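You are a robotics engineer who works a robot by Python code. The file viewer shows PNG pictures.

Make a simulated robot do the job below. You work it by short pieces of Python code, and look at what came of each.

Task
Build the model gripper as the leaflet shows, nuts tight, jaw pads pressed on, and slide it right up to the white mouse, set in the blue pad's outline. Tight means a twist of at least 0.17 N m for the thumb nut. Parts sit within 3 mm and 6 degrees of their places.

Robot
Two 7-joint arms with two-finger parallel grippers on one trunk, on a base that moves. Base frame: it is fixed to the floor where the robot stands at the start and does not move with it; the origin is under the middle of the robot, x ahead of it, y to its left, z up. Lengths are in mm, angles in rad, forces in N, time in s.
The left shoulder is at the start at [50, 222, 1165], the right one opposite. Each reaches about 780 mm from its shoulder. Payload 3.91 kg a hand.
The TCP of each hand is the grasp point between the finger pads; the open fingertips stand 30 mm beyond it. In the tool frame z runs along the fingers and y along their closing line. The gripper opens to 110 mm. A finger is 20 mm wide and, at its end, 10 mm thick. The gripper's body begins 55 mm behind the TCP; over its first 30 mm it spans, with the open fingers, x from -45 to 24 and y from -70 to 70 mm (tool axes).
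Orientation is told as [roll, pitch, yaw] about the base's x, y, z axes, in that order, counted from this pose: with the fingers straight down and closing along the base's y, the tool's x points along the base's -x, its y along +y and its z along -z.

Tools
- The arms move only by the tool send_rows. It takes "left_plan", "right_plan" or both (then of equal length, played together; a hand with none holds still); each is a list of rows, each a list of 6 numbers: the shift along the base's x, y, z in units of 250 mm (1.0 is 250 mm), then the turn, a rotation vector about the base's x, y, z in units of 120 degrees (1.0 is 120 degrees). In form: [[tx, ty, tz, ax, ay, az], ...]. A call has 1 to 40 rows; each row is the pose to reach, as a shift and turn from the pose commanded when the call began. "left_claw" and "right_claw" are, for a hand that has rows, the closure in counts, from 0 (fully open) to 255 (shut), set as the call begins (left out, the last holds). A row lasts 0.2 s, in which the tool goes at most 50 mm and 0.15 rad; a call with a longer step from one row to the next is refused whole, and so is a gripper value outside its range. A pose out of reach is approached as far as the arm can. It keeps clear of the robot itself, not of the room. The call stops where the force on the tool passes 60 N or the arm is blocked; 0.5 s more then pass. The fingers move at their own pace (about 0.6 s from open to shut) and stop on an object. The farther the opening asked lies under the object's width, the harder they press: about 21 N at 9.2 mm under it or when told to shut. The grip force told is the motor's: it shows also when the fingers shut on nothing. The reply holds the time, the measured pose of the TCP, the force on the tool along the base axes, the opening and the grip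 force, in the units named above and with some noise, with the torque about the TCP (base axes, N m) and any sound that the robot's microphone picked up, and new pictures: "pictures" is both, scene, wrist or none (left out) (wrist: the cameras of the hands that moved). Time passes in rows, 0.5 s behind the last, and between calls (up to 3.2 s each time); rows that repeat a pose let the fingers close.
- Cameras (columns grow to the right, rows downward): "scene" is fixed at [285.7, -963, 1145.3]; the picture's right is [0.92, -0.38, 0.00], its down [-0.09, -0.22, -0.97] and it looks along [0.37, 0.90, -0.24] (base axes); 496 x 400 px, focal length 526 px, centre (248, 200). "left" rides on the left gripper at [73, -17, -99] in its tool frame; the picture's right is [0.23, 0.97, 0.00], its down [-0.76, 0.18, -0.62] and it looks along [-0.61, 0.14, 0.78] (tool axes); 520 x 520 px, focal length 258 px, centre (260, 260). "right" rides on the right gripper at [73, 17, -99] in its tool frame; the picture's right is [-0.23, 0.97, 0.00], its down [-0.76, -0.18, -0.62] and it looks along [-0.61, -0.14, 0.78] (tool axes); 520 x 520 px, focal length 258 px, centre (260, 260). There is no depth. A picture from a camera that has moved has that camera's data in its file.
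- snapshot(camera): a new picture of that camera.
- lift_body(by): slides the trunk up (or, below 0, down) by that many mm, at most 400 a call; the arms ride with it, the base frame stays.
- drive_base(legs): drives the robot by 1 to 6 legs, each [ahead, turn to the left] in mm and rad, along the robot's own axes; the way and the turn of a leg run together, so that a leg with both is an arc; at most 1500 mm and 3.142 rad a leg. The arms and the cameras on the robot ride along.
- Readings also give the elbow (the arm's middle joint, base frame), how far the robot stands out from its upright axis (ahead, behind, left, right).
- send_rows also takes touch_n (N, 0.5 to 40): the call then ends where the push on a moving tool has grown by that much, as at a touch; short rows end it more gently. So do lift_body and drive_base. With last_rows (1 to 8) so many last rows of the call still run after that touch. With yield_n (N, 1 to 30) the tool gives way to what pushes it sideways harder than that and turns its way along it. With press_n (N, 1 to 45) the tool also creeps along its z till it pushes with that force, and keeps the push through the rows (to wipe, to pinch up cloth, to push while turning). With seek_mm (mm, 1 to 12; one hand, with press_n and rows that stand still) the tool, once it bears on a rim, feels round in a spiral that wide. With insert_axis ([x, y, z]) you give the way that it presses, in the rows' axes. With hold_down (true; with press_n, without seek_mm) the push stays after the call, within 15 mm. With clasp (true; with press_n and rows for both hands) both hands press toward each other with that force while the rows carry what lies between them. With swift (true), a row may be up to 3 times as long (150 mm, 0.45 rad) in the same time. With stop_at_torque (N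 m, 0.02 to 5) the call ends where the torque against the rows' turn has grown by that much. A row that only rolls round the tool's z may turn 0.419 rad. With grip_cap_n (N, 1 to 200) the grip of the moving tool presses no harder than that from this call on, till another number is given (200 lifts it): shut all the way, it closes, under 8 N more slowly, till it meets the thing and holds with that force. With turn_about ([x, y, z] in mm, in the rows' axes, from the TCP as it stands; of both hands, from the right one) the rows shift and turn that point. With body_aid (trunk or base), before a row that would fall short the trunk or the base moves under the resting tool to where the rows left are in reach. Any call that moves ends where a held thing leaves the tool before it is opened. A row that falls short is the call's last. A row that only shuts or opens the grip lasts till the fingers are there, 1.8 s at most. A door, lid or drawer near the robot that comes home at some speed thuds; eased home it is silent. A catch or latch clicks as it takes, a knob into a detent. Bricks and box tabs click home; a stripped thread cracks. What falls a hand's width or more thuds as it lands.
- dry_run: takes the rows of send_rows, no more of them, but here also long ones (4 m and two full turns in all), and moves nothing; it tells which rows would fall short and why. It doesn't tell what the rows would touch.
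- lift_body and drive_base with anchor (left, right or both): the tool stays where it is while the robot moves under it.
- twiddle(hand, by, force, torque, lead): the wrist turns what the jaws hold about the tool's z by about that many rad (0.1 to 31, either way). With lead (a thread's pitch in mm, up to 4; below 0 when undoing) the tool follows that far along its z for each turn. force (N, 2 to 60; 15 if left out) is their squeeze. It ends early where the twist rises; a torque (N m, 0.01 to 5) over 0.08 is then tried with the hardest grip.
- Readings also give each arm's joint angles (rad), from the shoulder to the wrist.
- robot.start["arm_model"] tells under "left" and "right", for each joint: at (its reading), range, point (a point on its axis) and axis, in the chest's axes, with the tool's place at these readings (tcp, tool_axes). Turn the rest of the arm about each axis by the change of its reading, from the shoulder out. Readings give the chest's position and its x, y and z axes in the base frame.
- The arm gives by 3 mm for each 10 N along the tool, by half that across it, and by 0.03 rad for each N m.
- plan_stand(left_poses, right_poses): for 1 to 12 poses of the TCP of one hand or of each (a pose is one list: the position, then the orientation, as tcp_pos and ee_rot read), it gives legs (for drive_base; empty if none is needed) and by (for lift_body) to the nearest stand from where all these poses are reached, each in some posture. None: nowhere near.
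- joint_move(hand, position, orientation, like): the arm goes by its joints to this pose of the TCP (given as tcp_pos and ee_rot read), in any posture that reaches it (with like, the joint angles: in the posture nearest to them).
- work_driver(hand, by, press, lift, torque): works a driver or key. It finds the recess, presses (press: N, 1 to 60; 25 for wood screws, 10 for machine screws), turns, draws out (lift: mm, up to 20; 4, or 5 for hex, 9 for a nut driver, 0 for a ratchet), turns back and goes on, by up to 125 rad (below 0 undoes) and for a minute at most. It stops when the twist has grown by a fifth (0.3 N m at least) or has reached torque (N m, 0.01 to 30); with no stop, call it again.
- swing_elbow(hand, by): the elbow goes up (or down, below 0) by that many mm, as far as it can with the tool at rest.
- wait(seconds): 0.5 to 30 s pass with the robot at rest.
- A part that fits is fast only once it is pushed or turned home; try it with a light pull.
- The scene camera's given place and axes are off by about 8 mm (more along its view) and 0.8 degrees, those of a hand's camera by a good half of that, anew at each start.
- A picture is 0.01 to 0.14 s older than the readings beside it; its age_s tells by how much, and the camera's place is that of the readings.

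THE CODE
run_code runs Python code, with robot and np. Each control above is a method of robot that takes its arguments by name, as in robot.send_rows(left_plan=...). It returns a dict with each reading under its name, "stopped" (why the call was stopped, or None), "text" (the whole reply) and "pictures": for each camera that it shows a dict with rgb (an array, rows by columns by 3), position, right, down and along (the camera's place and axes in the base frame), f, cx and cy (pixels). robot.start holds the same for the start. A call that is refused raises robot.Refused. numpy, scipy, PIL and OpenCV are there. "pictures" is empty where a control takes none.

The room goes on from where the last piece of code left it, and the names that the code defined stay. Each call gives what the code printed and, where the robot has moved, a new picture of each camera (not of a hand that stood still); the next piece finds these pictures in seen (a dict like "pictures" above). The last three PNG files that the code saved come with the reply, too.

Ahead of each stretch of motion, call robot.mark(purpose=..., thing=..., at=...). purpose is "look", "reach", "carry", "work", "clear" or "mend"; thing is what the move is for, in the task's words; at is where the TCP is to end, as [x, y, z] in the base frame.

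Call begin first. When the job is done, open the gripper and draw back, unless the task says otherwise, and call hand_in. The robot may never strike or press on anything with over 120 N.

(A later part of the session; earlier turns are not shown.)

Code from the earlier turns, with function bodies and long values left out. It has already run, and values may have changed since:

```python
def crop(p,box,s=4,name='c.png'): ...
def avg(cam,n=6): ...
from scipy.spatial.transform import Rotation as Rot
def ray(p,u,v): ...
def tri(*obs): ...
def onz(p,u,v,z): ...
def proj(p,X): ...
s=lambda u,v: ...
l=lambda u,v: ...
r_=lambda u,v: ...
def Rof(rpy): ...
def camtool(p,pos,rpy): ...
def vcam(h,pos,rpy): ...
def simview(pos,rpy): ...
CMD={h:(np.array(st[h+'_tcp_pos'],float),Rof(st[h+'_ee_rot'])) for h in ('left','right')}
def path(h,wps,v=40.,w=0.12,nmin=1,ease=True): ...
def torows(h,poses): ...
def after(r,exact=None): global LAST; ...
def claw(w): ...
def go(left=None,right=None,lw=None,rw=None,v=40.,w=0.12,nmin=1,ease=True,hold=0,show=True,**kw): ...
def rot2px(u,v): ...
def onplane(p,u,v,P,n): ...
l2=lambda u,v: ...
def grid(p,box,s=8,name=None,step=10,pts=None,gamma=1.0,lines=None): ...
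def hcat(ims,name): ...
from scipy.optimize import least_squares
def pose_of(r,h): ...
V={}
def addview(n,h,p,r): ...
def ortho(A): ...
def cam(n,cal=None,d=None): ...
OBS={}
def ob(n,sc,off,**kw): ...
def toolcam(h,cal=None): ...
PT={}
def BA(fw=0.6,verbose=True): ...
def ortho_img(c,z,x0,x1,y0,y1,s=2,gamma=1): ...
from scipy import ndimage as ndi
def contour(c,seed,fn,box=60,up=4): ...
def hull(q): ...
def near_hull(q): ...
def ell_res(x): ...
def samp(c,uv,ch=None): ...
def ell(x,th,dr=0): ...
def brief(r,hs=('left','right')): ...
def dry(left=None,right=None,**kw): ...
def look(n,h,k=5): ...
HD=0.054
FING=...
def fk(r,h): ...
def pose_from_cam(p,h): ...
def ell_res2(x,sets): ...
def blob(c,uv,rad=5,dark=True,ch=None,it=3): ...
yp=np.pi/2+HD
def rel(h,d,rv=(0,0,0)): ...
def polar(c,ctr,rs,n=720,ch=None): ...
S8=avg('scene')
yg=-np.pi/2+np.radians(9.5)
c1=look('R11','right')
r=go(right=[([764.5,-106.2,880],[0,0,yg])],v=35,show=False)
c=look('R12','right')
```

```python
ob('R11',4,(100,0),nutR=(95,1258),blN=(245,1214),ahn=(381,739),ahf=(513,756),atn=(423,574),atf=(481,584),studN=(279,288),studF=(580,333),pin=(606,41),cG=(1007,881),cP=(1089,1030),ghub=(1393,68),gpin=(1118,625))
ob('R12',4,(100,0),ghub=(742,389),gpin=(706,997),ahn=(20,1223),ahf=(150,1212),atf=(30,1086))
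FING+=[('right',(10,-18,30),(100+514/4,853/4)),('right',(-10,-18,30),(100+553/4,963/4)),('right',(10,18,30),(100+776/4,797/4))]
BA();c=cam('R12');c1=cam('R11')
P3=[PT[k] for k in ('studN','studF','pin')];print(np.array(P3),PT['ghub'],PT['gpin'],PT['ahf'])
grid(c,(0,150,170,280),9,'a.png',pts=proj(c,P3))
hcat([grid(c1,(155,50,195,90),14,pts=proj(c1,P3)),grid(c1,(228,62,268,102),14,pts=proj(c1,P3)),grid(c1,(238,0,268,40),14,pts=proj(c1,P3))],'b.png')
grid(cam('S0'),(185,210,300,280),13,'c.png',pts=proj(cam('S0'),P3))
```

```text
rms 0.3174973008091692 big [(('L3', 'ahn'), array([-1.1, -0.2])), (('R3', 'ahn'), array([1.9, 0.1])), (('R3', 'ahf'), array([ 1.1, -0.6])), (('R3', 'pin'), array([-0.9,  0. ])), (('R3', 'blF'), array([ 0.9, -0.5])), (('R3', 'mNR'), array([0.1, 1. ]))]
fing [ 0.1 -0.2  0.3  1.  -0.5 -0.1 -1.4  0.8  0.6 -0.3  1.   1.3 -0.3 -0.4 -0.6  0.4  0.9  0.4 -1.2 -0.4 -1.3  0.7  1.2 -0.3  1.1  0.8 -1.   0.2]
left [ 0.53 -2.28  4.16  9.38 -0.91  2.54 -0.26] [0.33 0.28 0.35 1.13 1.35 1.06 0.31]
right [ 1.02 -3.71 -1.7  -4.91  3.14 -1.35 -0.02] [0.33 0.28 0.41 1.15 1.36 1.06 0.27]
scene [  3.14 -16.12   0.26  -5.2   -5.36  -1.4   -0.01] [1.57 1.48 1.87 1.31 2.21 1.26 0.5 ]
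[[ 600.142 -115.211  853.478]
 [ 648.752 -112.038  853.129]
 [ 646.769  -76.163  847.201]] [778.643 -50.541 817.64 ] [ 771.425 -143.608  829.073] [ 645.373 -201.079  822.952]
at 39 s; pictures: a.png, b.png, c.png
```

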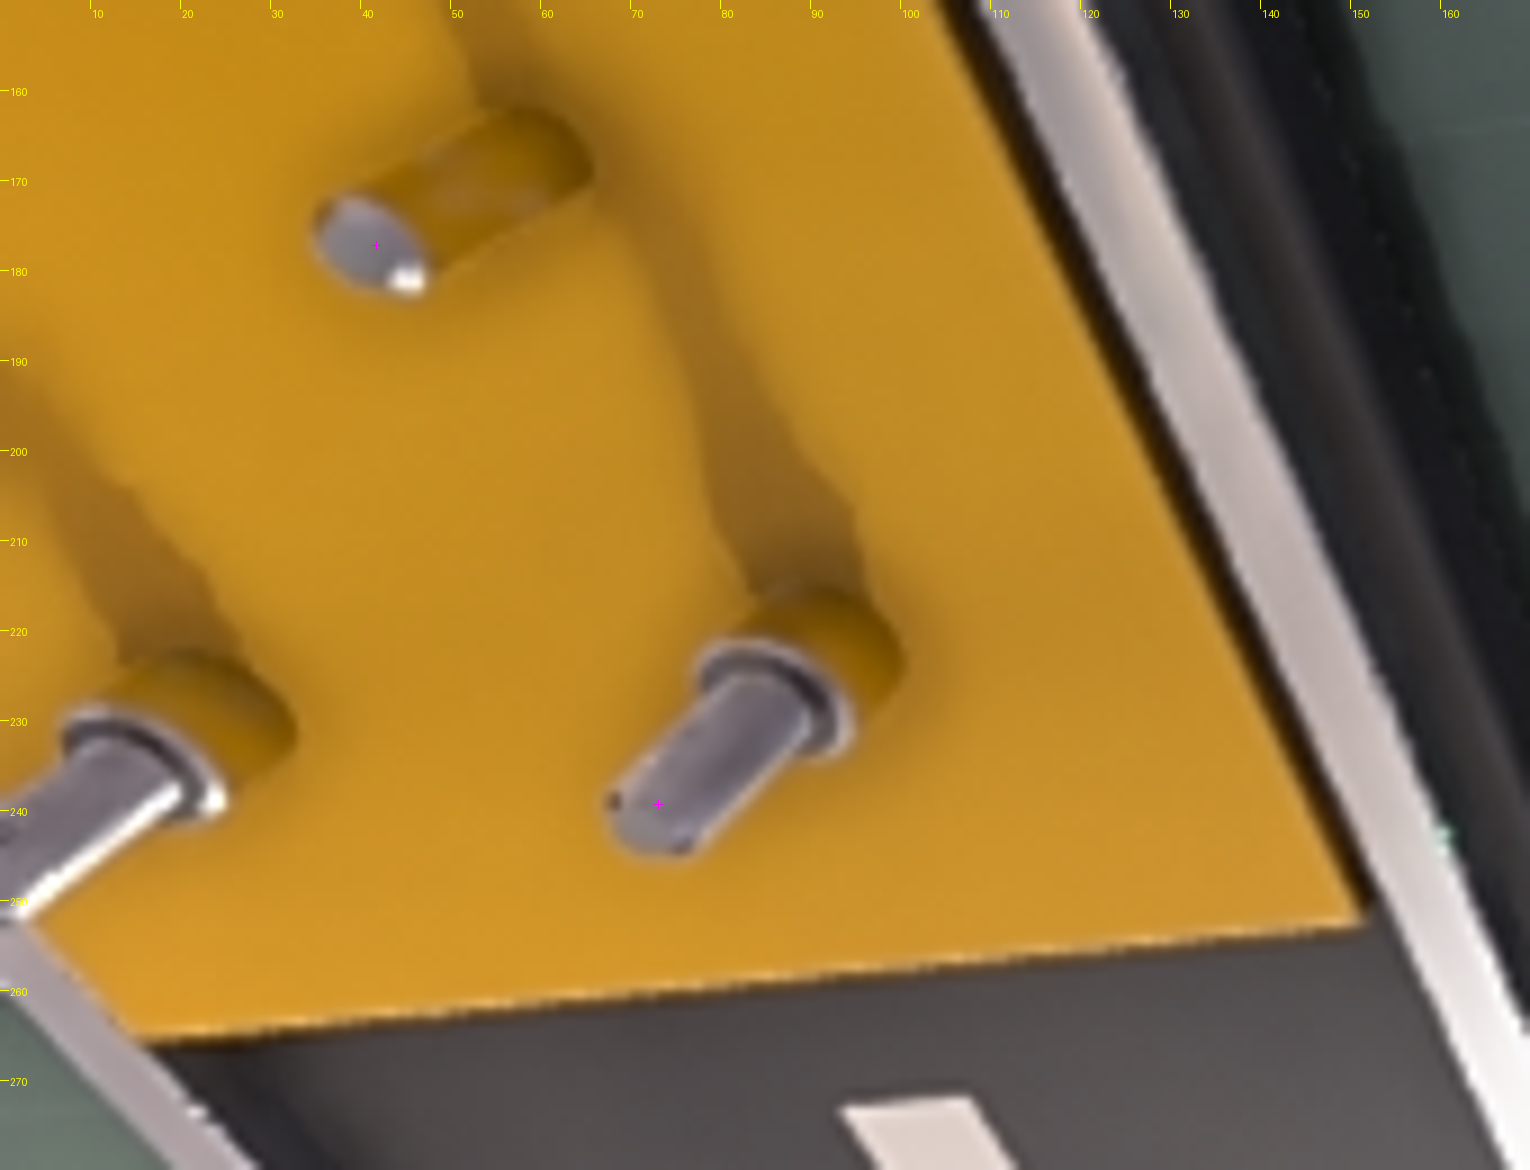

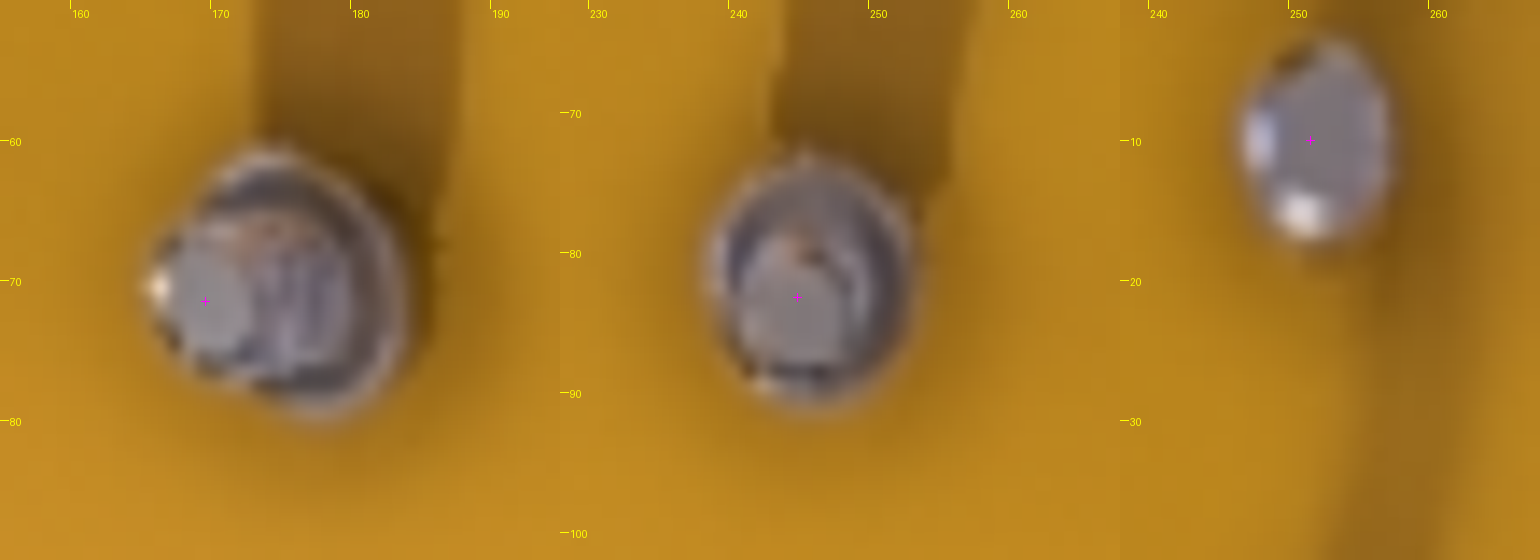

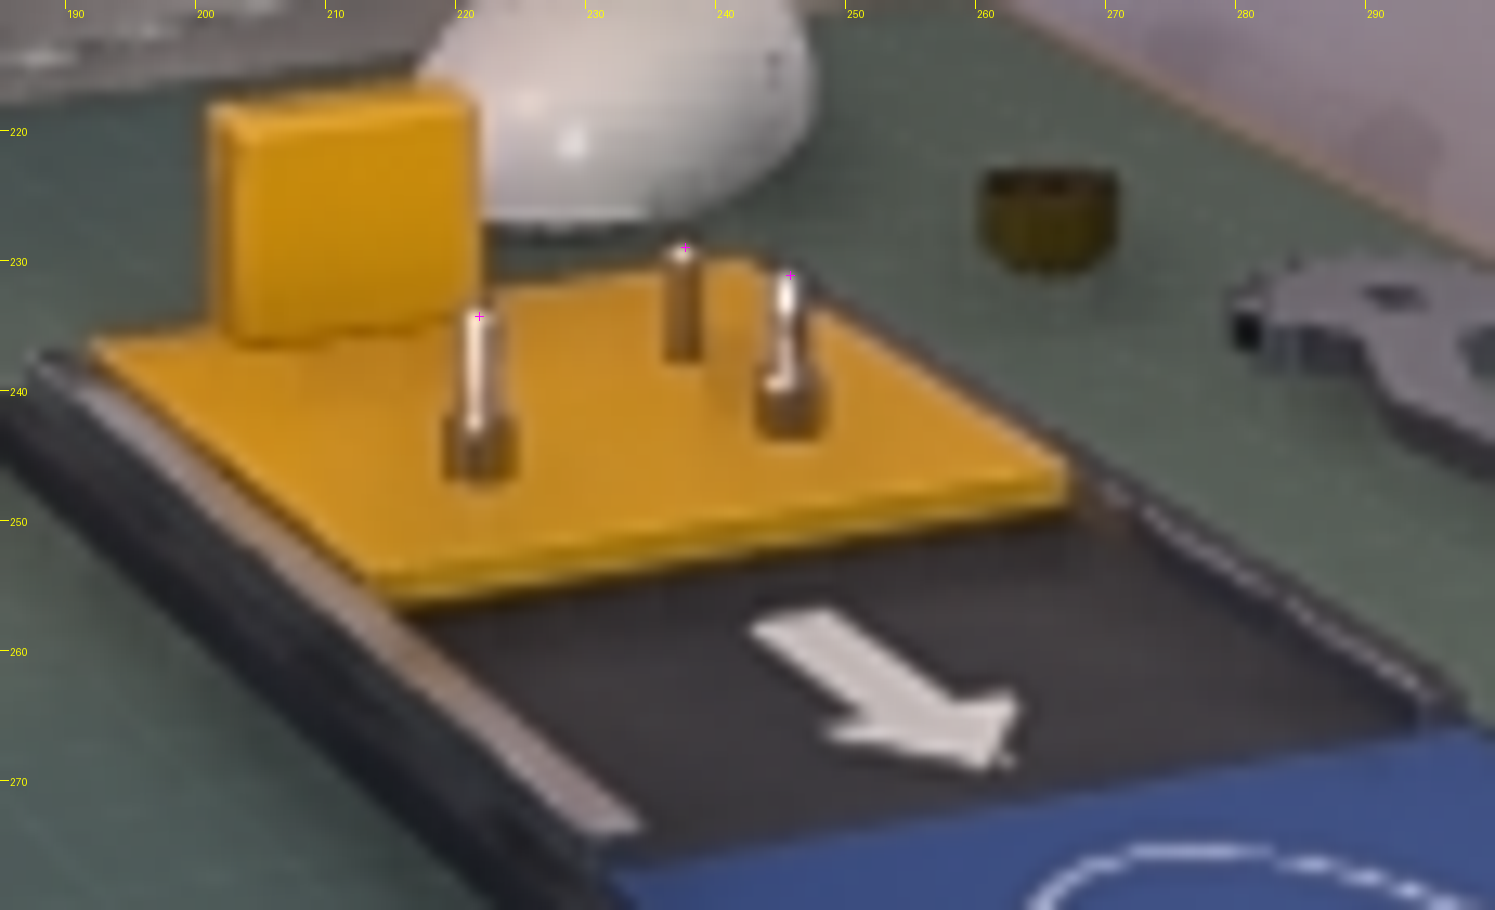

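```python
ob('R12',9,(0,150),pin=(369,244),studF=(654,820),shF=(775,697),shN=(143,763),slF=(1366,923),slN=(135,1043))
ob('R11',14,(155,50),studN=(205,305),shN=(300,287));ob('R11',14,(188,62),studF=(791,312),shF=(813,286));ob('R11',14,(158,0),pin=(1317,138))
ob('R11',4,(100,0),slF=(714,526),slN=(168,442));ob('S0',13,(185,210),slF=(1066,462),slN=(372,578))
for k in [('R3','ahn'),('R3','mNR')]: del OBS[k]
FING0=list(FING)
def setf(dy,hw): FING[:]=[(h,(np.sign(X[0])*hw,X[1]+np.sign(X[1])*dy,X[2]),uv) for h,X,uv in FING0]
setf(.7,9.65);BA(fw=.4)
for k in ('studN','studF','shN','shF','pin','slN','slF','ghub','gpin','bhub','nutF','padL','ahf','cB'): print(k,PT[k].round(2))
print({n:V[n]['d'].round(1) for n in ('R10','R11','R12')})
def edge_along(c,A,B,n=41,ch=None):
    """strongest edge between 3D points A,B (arrays); returns 3D point"""
    t=np.linspace(0,1,n);X=A[:,None,:]+(B-A)[:,None,:]*t[None,:,None];I=samp(c,proj(c,X),ch)
    g=np.abs(ndi.gaussian_filter1d(I,1.5,axis=1,order=1));w=np.clip(g-.7*g.max(1,keepdims=True),0,None)
    k=g.argmax(1);w=w*(np.abs(np.arange(n)[None]-k[:,None])<7)
    return A+(B-A)*((w*t).sum(1)/w.sum(1))[:,None]
def circ(c,ctr,r,dr=1.5,a=None,ch=None,fixr=False):
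    a=np.linspace(0,2*np.pi,48,endpoint=False) if a is None else a;U=np.stack([np.cos(a),np.sin(a),0*a],-1);ctr=np.array(ctr,float)
    for it in range(3):
        E=edge_along(c,ctr+U*(r-dr),ctr+U*(r+dr),ch=ch)
        so=least_squares(lambda x:np.hypot(*(E[:,:2]-x[:2]).T)-(r if fixr else x[2]),[*ctr[:2],r],loss='cauchy',f_scale=.15)
        ctr[:2]=so.x[:2];r=r if fixr else so.x[2]
    return ctr,r,np.median(np.abs(so.fun))
def ring(ctr,r,n=49): a=np.linspace(0,2*np.pi,n);return np.array(ctr)+r*np.stack([np.cos(a),np.sin(a),0*a],-1)
def jawfit(c,hub,az,side,s0=48,s1=82,ch=None,teeth=(-130,130)):
    """side=-1 grey (arm to the right of its heading), +1 black"""
    hub,r,e=circ(c,hub,5.);f=np.array([np.cos(az),np.sin(az),0]);l=np.array([-f[1],f[0],0])*side
    out={'hub':hub,'r':r,'e':e}
    if s1>s0:
        s=np.linspace(s0,s1,18)[:,None]
        for nm,o in (('in',16),('out',29)):
            E=edge_along(c,hub+f*s+l*(o-3.5),hub+f*s+l*(o+3.5),ch=ch)-hub;k=np.polyfit(E@f,E@l,1);out[nm]=(round(np.degrees(az+side*np.arctan(k[0])),2),round(k[1],2))
    a,I=polar(c,hub,np.array([22.5,23.5,24.5]),ch=ch);d=(np.degrees(a-az-np.pi)+180)%360-180;m=(d>teeth[0])&(d<teeth[1]);J=I.mean(0);w=np.cos((d-np.mean(teeth))/(teeth[1]-teeth[0])*np.pi)**2*m
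    z=((J-(J*w).sum()/w.sum())*w*np.exp(16j*a)).sum();out['tooth']=round(np.degrees(np.angle(z)/16),2)
    return out
for n in ('R12','R11'):
    c=cam(n);print(n,jawfit(c,PT['ghub'],np.radians(-80.5),-1,ch=[.5,-.5,.5]))
c=cam('R11');print('shoulder',circ(c,PT['shF'],4.5,1,ch=[0,0,1]),'pin',circ(c,PT['pin'],2.5,1,ch=[0,0,1]))
ortho_img(cam('R12'),PT['ghub'][2],745,812,-155,-18,11).save('a.png')
```

```text
rms 0.28406234588458407 big [(('L3', 'ahn'), array([-1.2, -0.3])), (('L3', 'studF'), array([0.7, 1.1])), (('R3', 'ahf'), array([ 1.2, -0.6])), (('R3', 'studN'), array([-0.5,  0.9])), (('R3', 'blF'), array([ 1. , -0.5]))]
fing [-0.2 -0.1 -0.  -0.2 -0.   0.2 -0.4  0.   0.3 -0.   0.1  0.5  0.1 -0.1 -0.2 -0.7  0.4  0.5 -0.5  0.  -0.1 -0.1  0.3  0.2 -0.1  0.  -0.   0.3]
left [ 0.98 -2.72  3.23  8.55 -2.19  1.6  -0.15] [0.25 0.23 0.25 1.07 1.24 0.97 0.28]
right [ 1.57 -3.59 -2.68 -4.78  1.78 -1.87  0.  ] [0.26 0.2  0.3  1.08 1.26 0.98 0.27]
scene [  4.37 -16.6    1.51  -5.12  -4.86  -0.24  -0.  ] [1.53 1.45 1.8  1.29 2.14 1.23 0.5 ]
studN [ 600.14 -115.    854.61]
studF [ 648.56 -112.4   854.43]
shN [ 600.8  -114.86  839.66]
shF [ 649.   -112.29  839.44]
pin [646.92 -75.73 848.21]
slN [ 572.44 -146.65  830.92]
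slF [ 680.11 -140.52  831.16]
ghub [778.72 -50.26 818.68]
gpin [ 771.57 -143.29  830.13]
bhub [ 805.44 -386.32  818.76]
nutF [745.33   9.21 824.95]
padL [519.5  146.93 826.46]
ahf [ 645.54 -200.91  823.86]
cB [ 785.77 -258.6   823.28]
{'R10': array([ 0.1, -0.2,  0.1, -2. , -1. , -1.5]), 'R11': array([-0.6,  0.2,  0.4,  0.3,  0.8,  0.3]), 'R12': array([-0.1,  0.1, -0.6,  0.3, -0.5,  0.4])}
R12 {'hub': array([778.838, -50.311, 818.681]), 'r': np.float64(5.3822491514986455), 'e': np.float64(0.03693081175086599), 'in': (np.float64(-80.23), np.float64(15.73)), 'out': (np.float64(-80.2), np.float64(29.95)), 'tooth': np.float64(10.15)}
R11 {'hub': array([778.847, -50.34 , 818.681]), 'r': np.float64(5.357286544944855), 'e': np.float64(0.06291581328336404), 'in': (np.float64(-80.01), np.float64(16.29)), 'out': (np.float64(-80.2), np.float64(30.0)), 'tooth': np.float64(10.11)}
shoulder (array([ 647.862, -111.837,  839.442]), np.float64(4.22822200041239), np.float64(0.21915858297969315)) pin (array([647.027, -75.883, 848.21 ]), np.float64(3.11689117249419), np.float64(0.07193947862804584))
at 39 s; pictures: a.png
```

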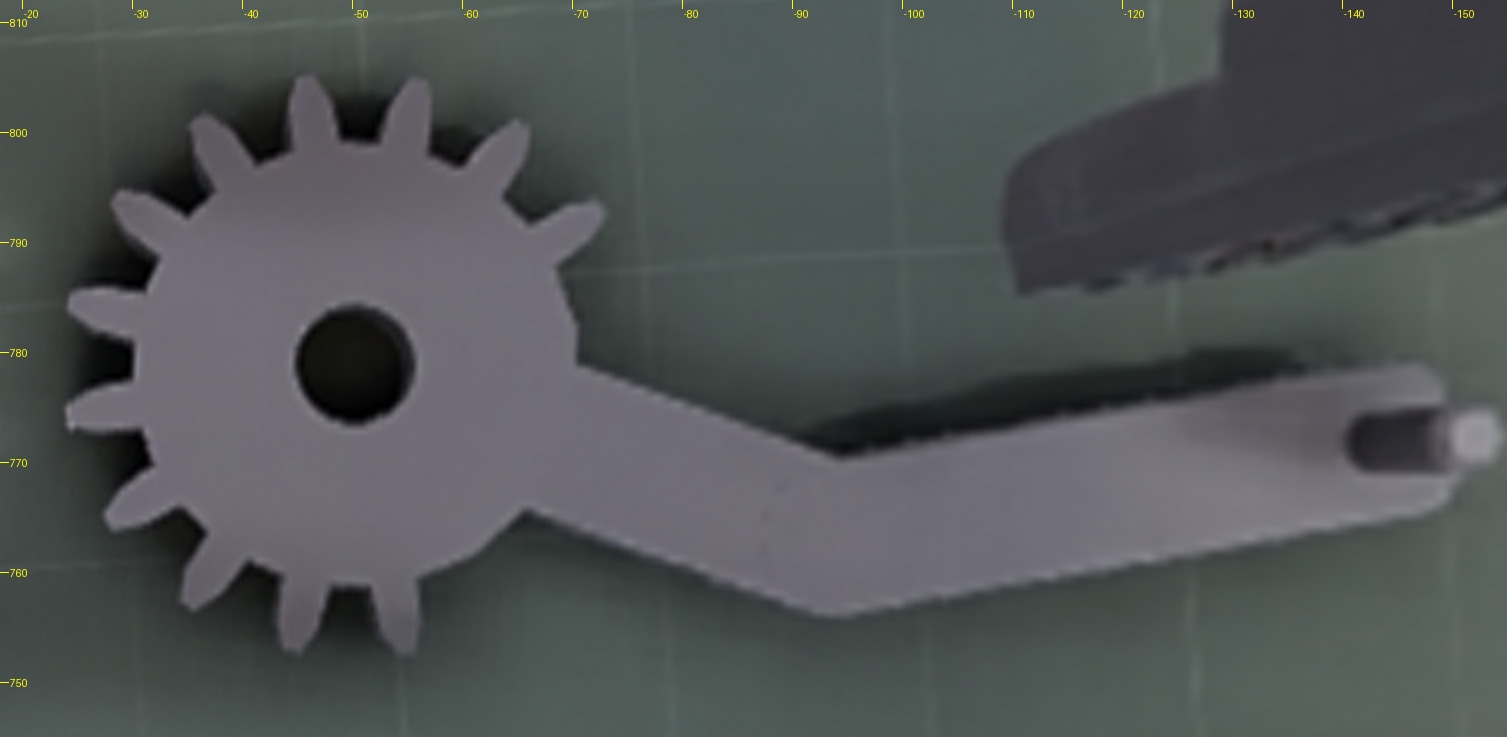

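```python
_go=go
def go(left=None,right=None,**kw):
    """as before, but after a touch the commanded pose is kept on the path"""
    c0={h:CMD[h] for h in CMD};kw.setdefault('show',False)
    r=_go(left=left,right=right,**kw)
    if r['stopped'] and "row's line" in r['text'] and 'press_n' not in kw:
        for h,x in (('left',left),('right',right)):
            if x is None: continue
            m=CMD[h];CMD[h]=c0[h];ps=path(h,x,v=kw.get('v',40.),w=kw.get('w',.12),nmin=400,ease=False)
            CMD[h]=min(ps,key=lambda q:np.linalg.norm(q[0]-m[0])+100*Rot.from_matrix(q[1]@m[1].T).magnitude())
    brief(r,[h for h,x in (('left',left),('right',right)) if x is not None]);return r
yg=np.radians(-80.05)
r=go(right=[([765.4,-106.1,860],[0,0,yg]),([765.4,-106.1,842.3],[0,0,yg])],v=5,touch_n=2.5)
c=look('R13','right');print(jawfit(c,PT['ghub'],yg,-1,s1=70,ch=[.5,-.5,.5]))
```

```text
right [ 764.7 -106.1  841.9] [0.003, 0.0, -1.399] err [-0.7  0.  -0.4] [ 1. -3. -2.] F [0.0, -0.1, 0.8] T [0.01, -0.01, -0.02] w 35.8 0.2 j7 -0.981
  t 41.6 right joints allow a turn about the tool's z of: [4.014, -1.92] | chest position: [181.7, -127.9, 1165.2] | stops so far: 2
{'hub': array([778.349, -50.183, 818.681]), 'r': np.float64(5.41315372394824), 'e': np.float64(0.03154463339462321), 'in': (np.float64(-79.88), np.float64(16.21)), 'out': (np.float64(-80.24), np.float64(29.75)), 'tooth': np.float64(10.21)}
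at 42 s; pictures: scene, right
```

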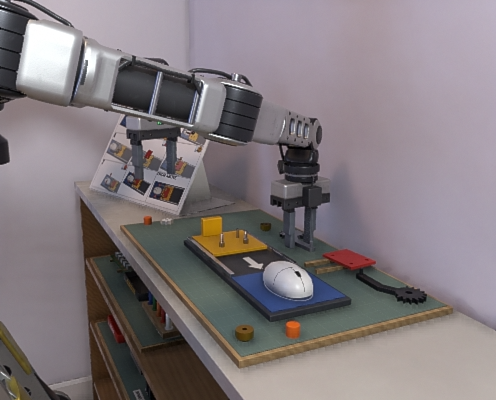

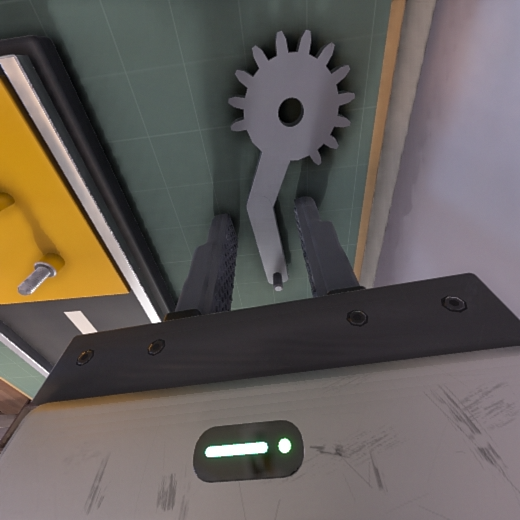

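```python
r=go(right=[rel('right',[0,0,.4])],rw=0,hold=3)
c=look('R14','right');j=jawfit(c,PT['ghub'],yg,-1,s0=0,s1=0,ch=[.5,-.5,.5]);print(j)
p,R=V['R14']['pose'];hubT=R.T@(j['hub']-p);print('hub in tool',hubT,'yaw',np.degrees(r['right_ee_rot'][2]))
grid(c,(180,10,400,310),4,'a.png',step=20,lines=[proj(c,ring(j['hub'],j['r']))])
```

```text
right [ 764.8 -106.3  841.9] [0.003, 0.0, -1.399] err [-0.6 -0.2 -0.8] [ 1. -3. -2.] F [-0.1, -0.3, -0.2] T [0.01, -0.01, -0.02] w 12.9 21.2 j7 -0.981
  t 42.8 left_mean force: [-0.15, 0.21, -0.08] | right_mean force: [-0.16, -0.15, 0.36] | right joints allow a turn about the tool's z of: [4.014, -1.92] | chest position: [181.8, -127.9, 1165.2] | stops so far: 2
{'hub': array([778.369, -50.271, 818.681]), 'r': np.float64(5.417123230768646), 'e': np.float64(0.03214641323352074), 'tooth': np.float64(10.26)}
hub in tool [52.884 22.878 23.288] yaw -80.15679553880217
at 43 s; pictures: scene, right, a.png
```

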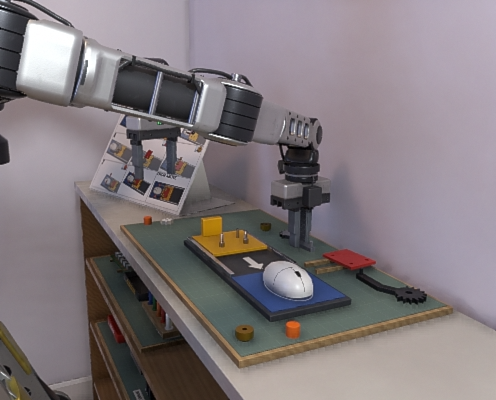

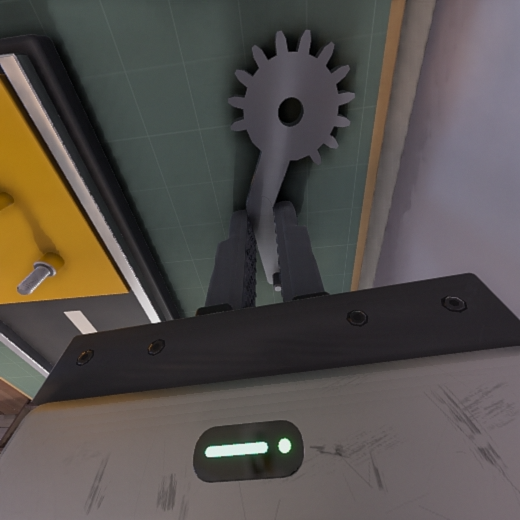

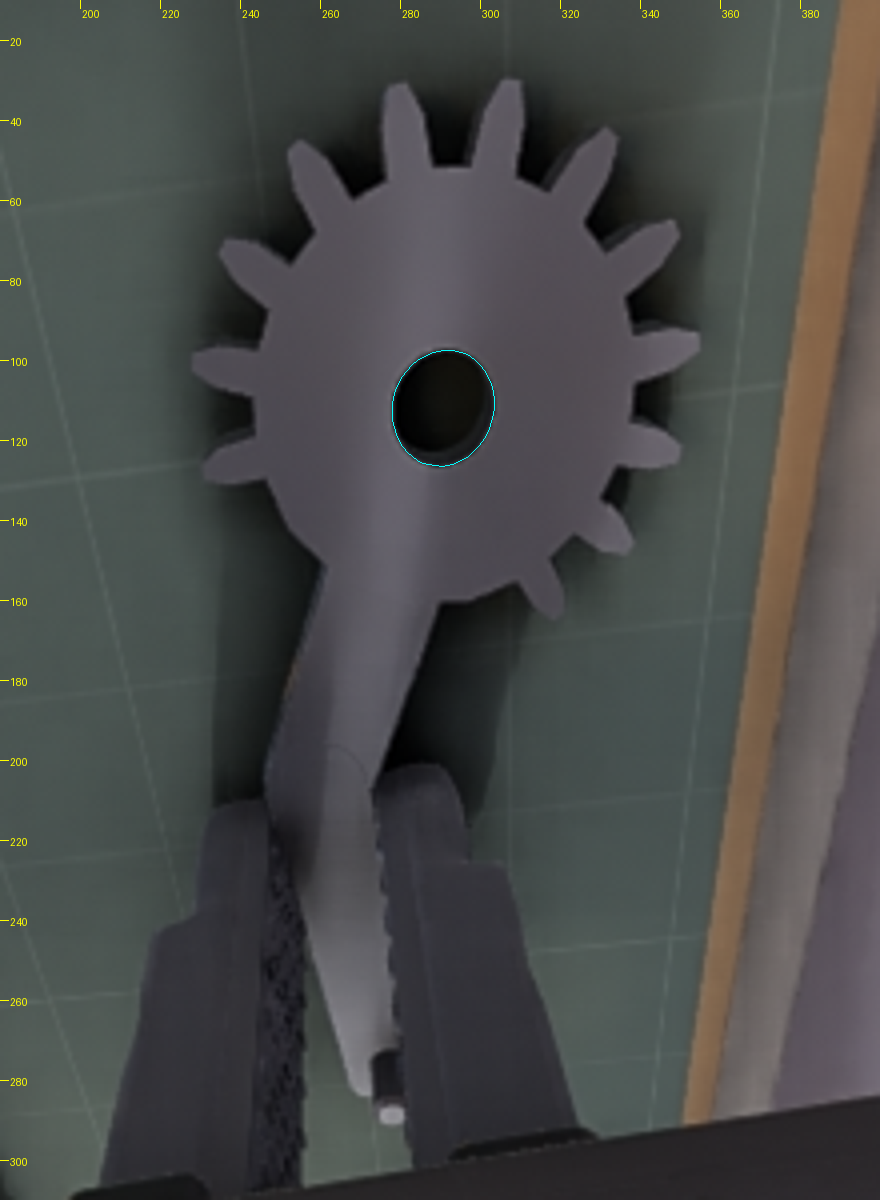

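```python
def tcp_for(pt,ptT,yaw): R=Rof([0,0,yaw]);return np.array(pt,float)-R@ptT,R
yj=-np.pi/2+HD-0.003
tp,tR=tcp_for([600.4,-114.9,866.5],hubT,yj);print(tp)
robot.mark(purpose='carry',thing='grey jaw',at=[float(tp[0]),float(tp[1]),862.])
r=go(right=[([763,-107,875],[0,0,yg]),([735,-120,912],[0,0,yg]),(tp+[15,3,20],tR),(tp,tR)],v=28,hold=1)
c=look('R15','right');p,R=V['R15']['pose']
j=jawfit(c,p+R@hubT,yj,-1,s0=0,s1=0,ch=[.5,-.5,.5]);print(j,R.T@(j['hub']-p))
def sledlines(c,d=(0,0,0)):
    return [(proj(c,ring(PT[k]+d,r_)),2) for k,r_ in (('studN',3),('studF',3),('shN',5),('shF',5),('pin',3))]
grid(c,(220,0,470,190),6,'a.png',step=20,lines=sledlines(c))
hcat([grid(c,(268,88,314,134),16,gamma=.7),grid(avg('scene'),(185,200,265,262),12)],'b.png')
```

```text
[ 580.248 -168.882  889.788]
right [ 581.  -169.4  889.8] [0.0, 0.0, -1.522] err [ 0.8 -0.5  0. ] [ 0.  0. -2.] F [-0.4, 0.2, -0.1] T [0.01, 0.02, -0.02] w 12.9 21.4 j7 -0.154
  t 45.4 right joints allow a turn about the tool's z of: [3.316, -2.793] | chest position: [181.8, -127.9, 1165.2] | stops so far: 2
{'hub': array([ 601.31 , -115.355,  866.512]), 'r': np.float64(5.452353221457774), 'e': np.float64(0.06962615421460594), 'tooth': np.float64(2.91)} [52.99  22.922 23.288]
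at 45 s; pictures: scene, right, a.png, b.png
```

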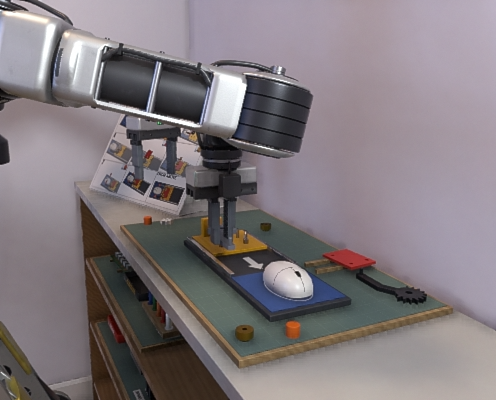

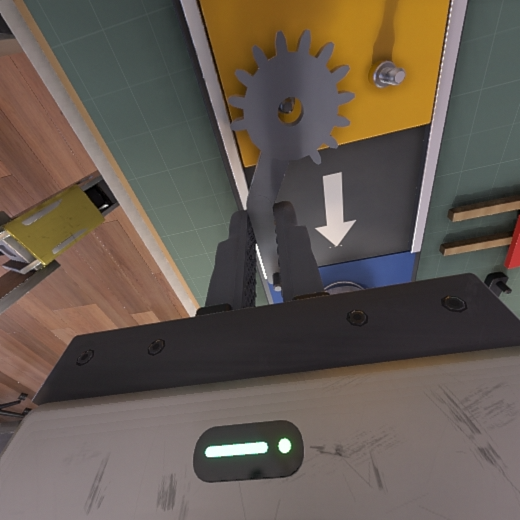

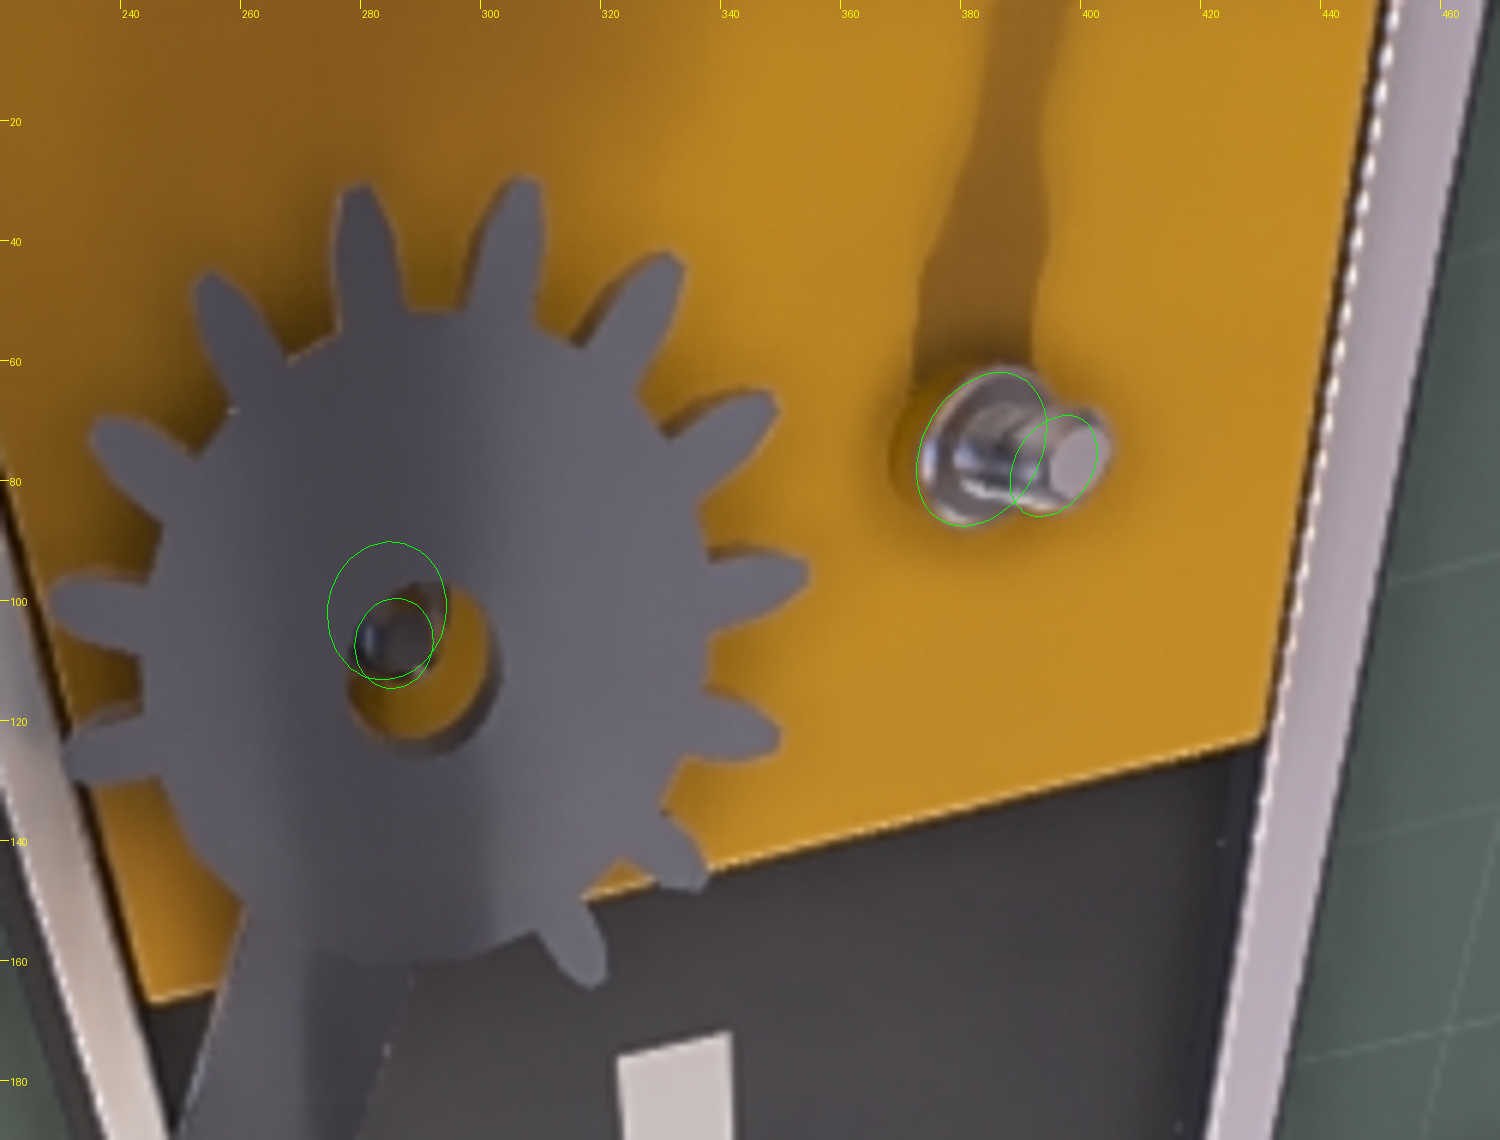

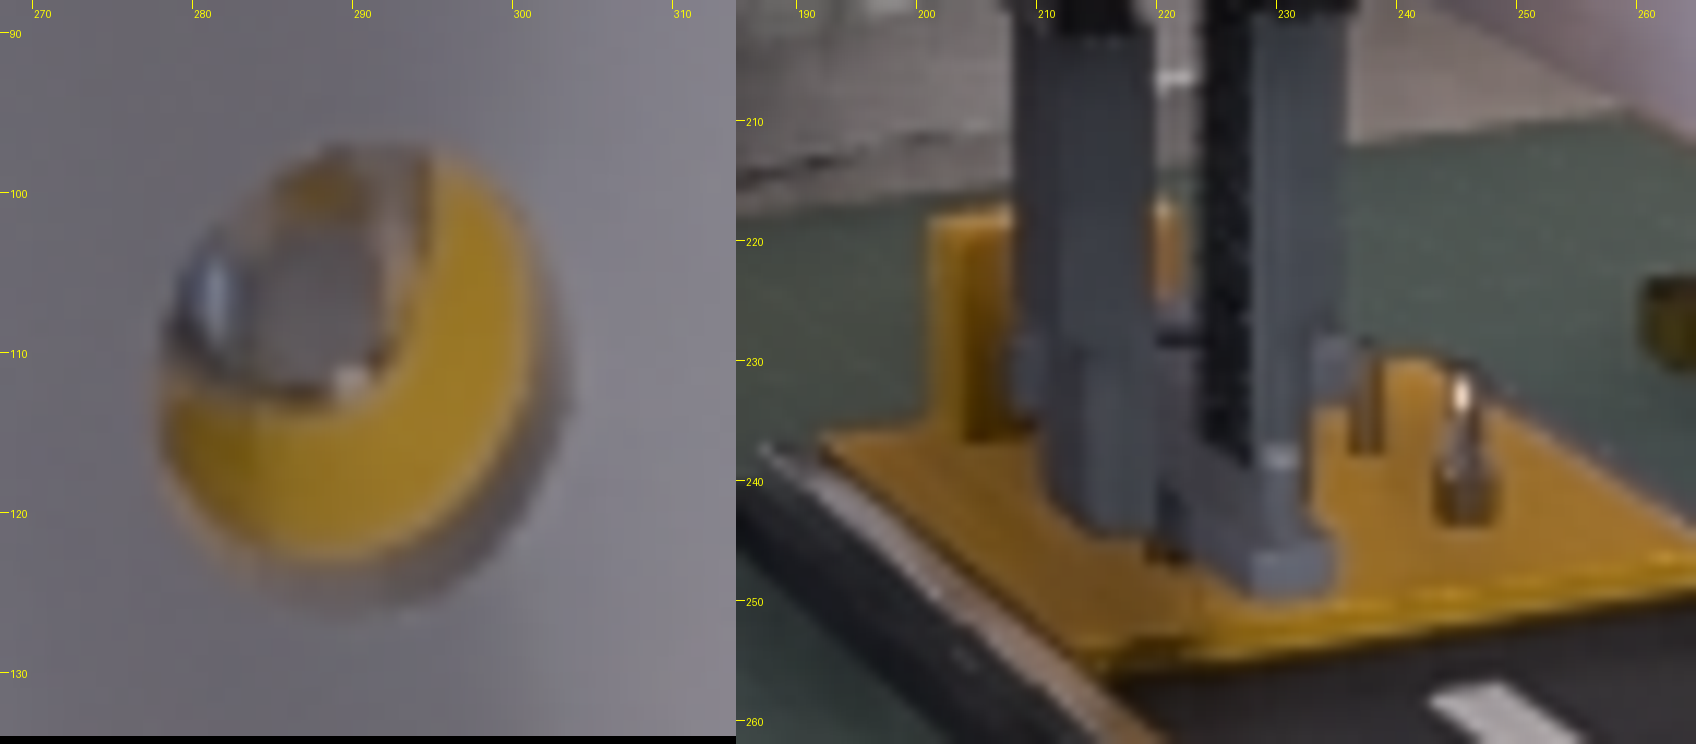

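```python
ob('R15',16,(268,88),studN=(318,310));ob('R15',6,(220,0),studF=(1074,460),shF=(987,447),slF=(1263,737),slN=(149,1004))
s_=onz(c,*OBS[('R15','studN')],854.7);print(s_,onz(c,*OBS[('R15','studF')],854.7),onz(c,*OBS[('R15','shF')],839.5));d=s_-j['hub'];print(d)
r=go(right=[rel('right',[d[0],d[1],-17],[0,0,.002])],v=4,touch_n=2.)
c=look('R16','right');p,R=V['R16']['pose']
j=jawfit(c,p+R@hubT,yj,-1,s0=0,s1=0,ch=[.5,-.5,.5]);print(j,R.T@(j['hub']-p))
hb=p+R@np.array([52.95,22.9,23.29])
hcat([grid(c,(268,88,314,134),16,gamma=.7,lines=[proj(c,ring([*hb[:2],854.7],3))]),grid(c,(375,55,435,105),14)],'b.png')
```

```text
[ 601.13  -115.177  854.7  ] [ 649.867 -112.194  854.7  ] [ 649.409 -112.07   839.5  ]
[ -0.181   0.178 -11.812]
right [ 579.7 -168.1  873.3] [-0.001, 0.001, -1.522] err [-0.4  0.6  0.5] [ 1.  1. -4.] F [1.0, 0.5, 0.0] T [-0.01, 0.0, -0.01] w 12.9 20.8 j7 -0.159
  t 46.9 right joints allow a turn about the tool's z of: [3.316, -2.793] | chest position: [181.8, -127.9, 1165.2] | stops so far: 2
{'hub': array([ 599.952, -113.793,  850.042]), 'r': np.float64(5.182404924722385), 'e': np.float64(0.1769073752230943), 'tooth': np.float64(3.06)} [53.231 22.9   23.288]
at 47 s; pictures: scene, right, b.png
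```

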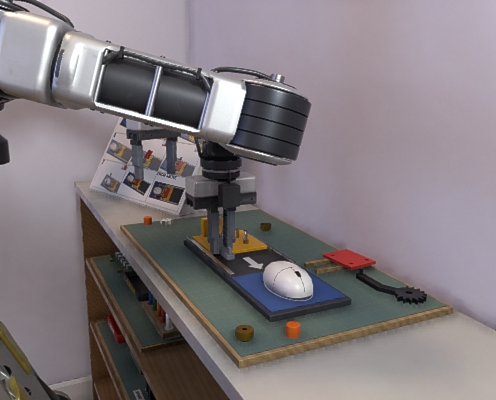

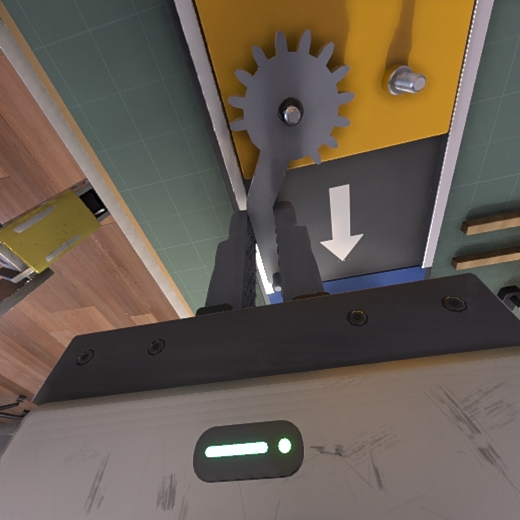

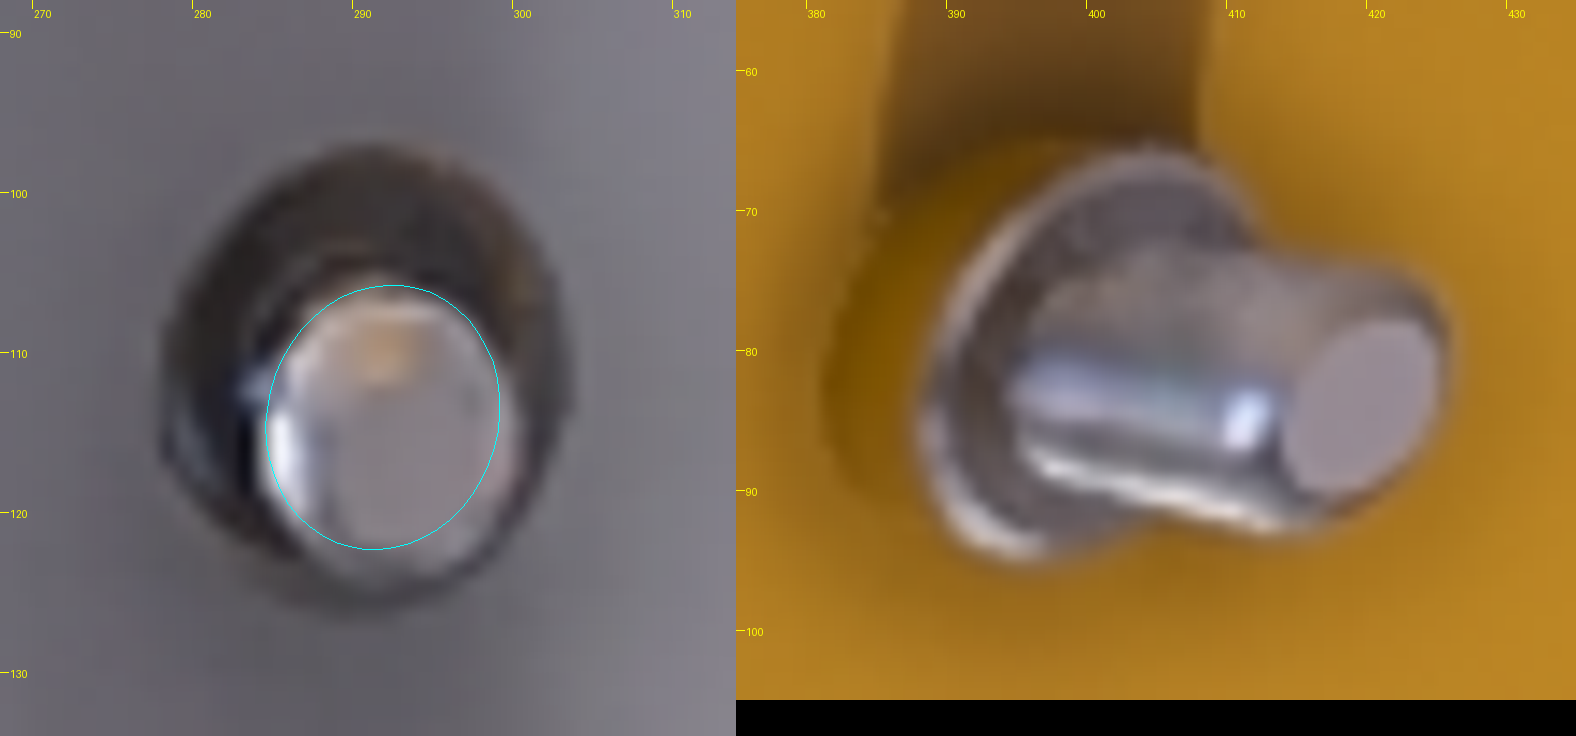

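```python
ob('R16',16,(268,88),studN=(405,450));ob('R16',14,(375-736/14,55),studF=(1361,406),shF=(1091,355))
s_=onz(c,*OBS[('R16','studN')],854.9);d=s_-hb;print(s_,hb,d,onz(c,*OBS[('R16','studF')],854.9),onz(c,*OBS[('R16','shF')],839.5))
r=go(right=[rel('right',[d[0],d[1],-2],[0,0,.001]),rel('right',[d[0],d[1],-13],[0,0,.001])],v=1.5,touch_n=2.)
c=look('R17','right');p,R=V['R17']['pose']
j=jawfit(c,p+R@hubT,yj,-1,s0=0,s1=0,ch=[.5,-.5,.5]);print(j,R.T@(j['hub']-p))
hcat([grid(c,(268,88,314,134),16,gamma=.7),grid(avg('scene'),(185,210,265,272),12)],'b.png')
```

```text
[ 600.443 -114.827  854.9  ] [ 599.966 -114.074  850.04 ] [ 0.478 -0.753  4.86 ] [ 649.585 -112.51   854.9  ] [ 648.744 -112.153  839.5  ]
right [ 579.8 -168.2  862.5] [-0.001, 0.001, -1.52] err [-0.7  1.3  0. ] [ 1.  1. -3.] F [-1.3, 0.7, 0.6] T [-0.02, 0.04, 0.05] w 12.9 21.4 j7 -0.168
  t 49.2 right joints allow a turn about the tool's z of: [3.491, -2.793] | chest position: [181.7, -127.9, 1165.2] | stops so far: 2 | stopped in row 9 (right hand): the force on the tool changed by as much as was asked; the commanded pose now lies on the row's line, as far along as the tool got
{'hub': array([ 600.496, -114.123,  839.242]), 'r': np.float64(4.937685074169012), 'e': np.float64(0.45413423746857084), 'tooth': np.float64(4.08)} [52.933 23.438 23.287]
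at 49 s; pictures: scene, right, b.png
```

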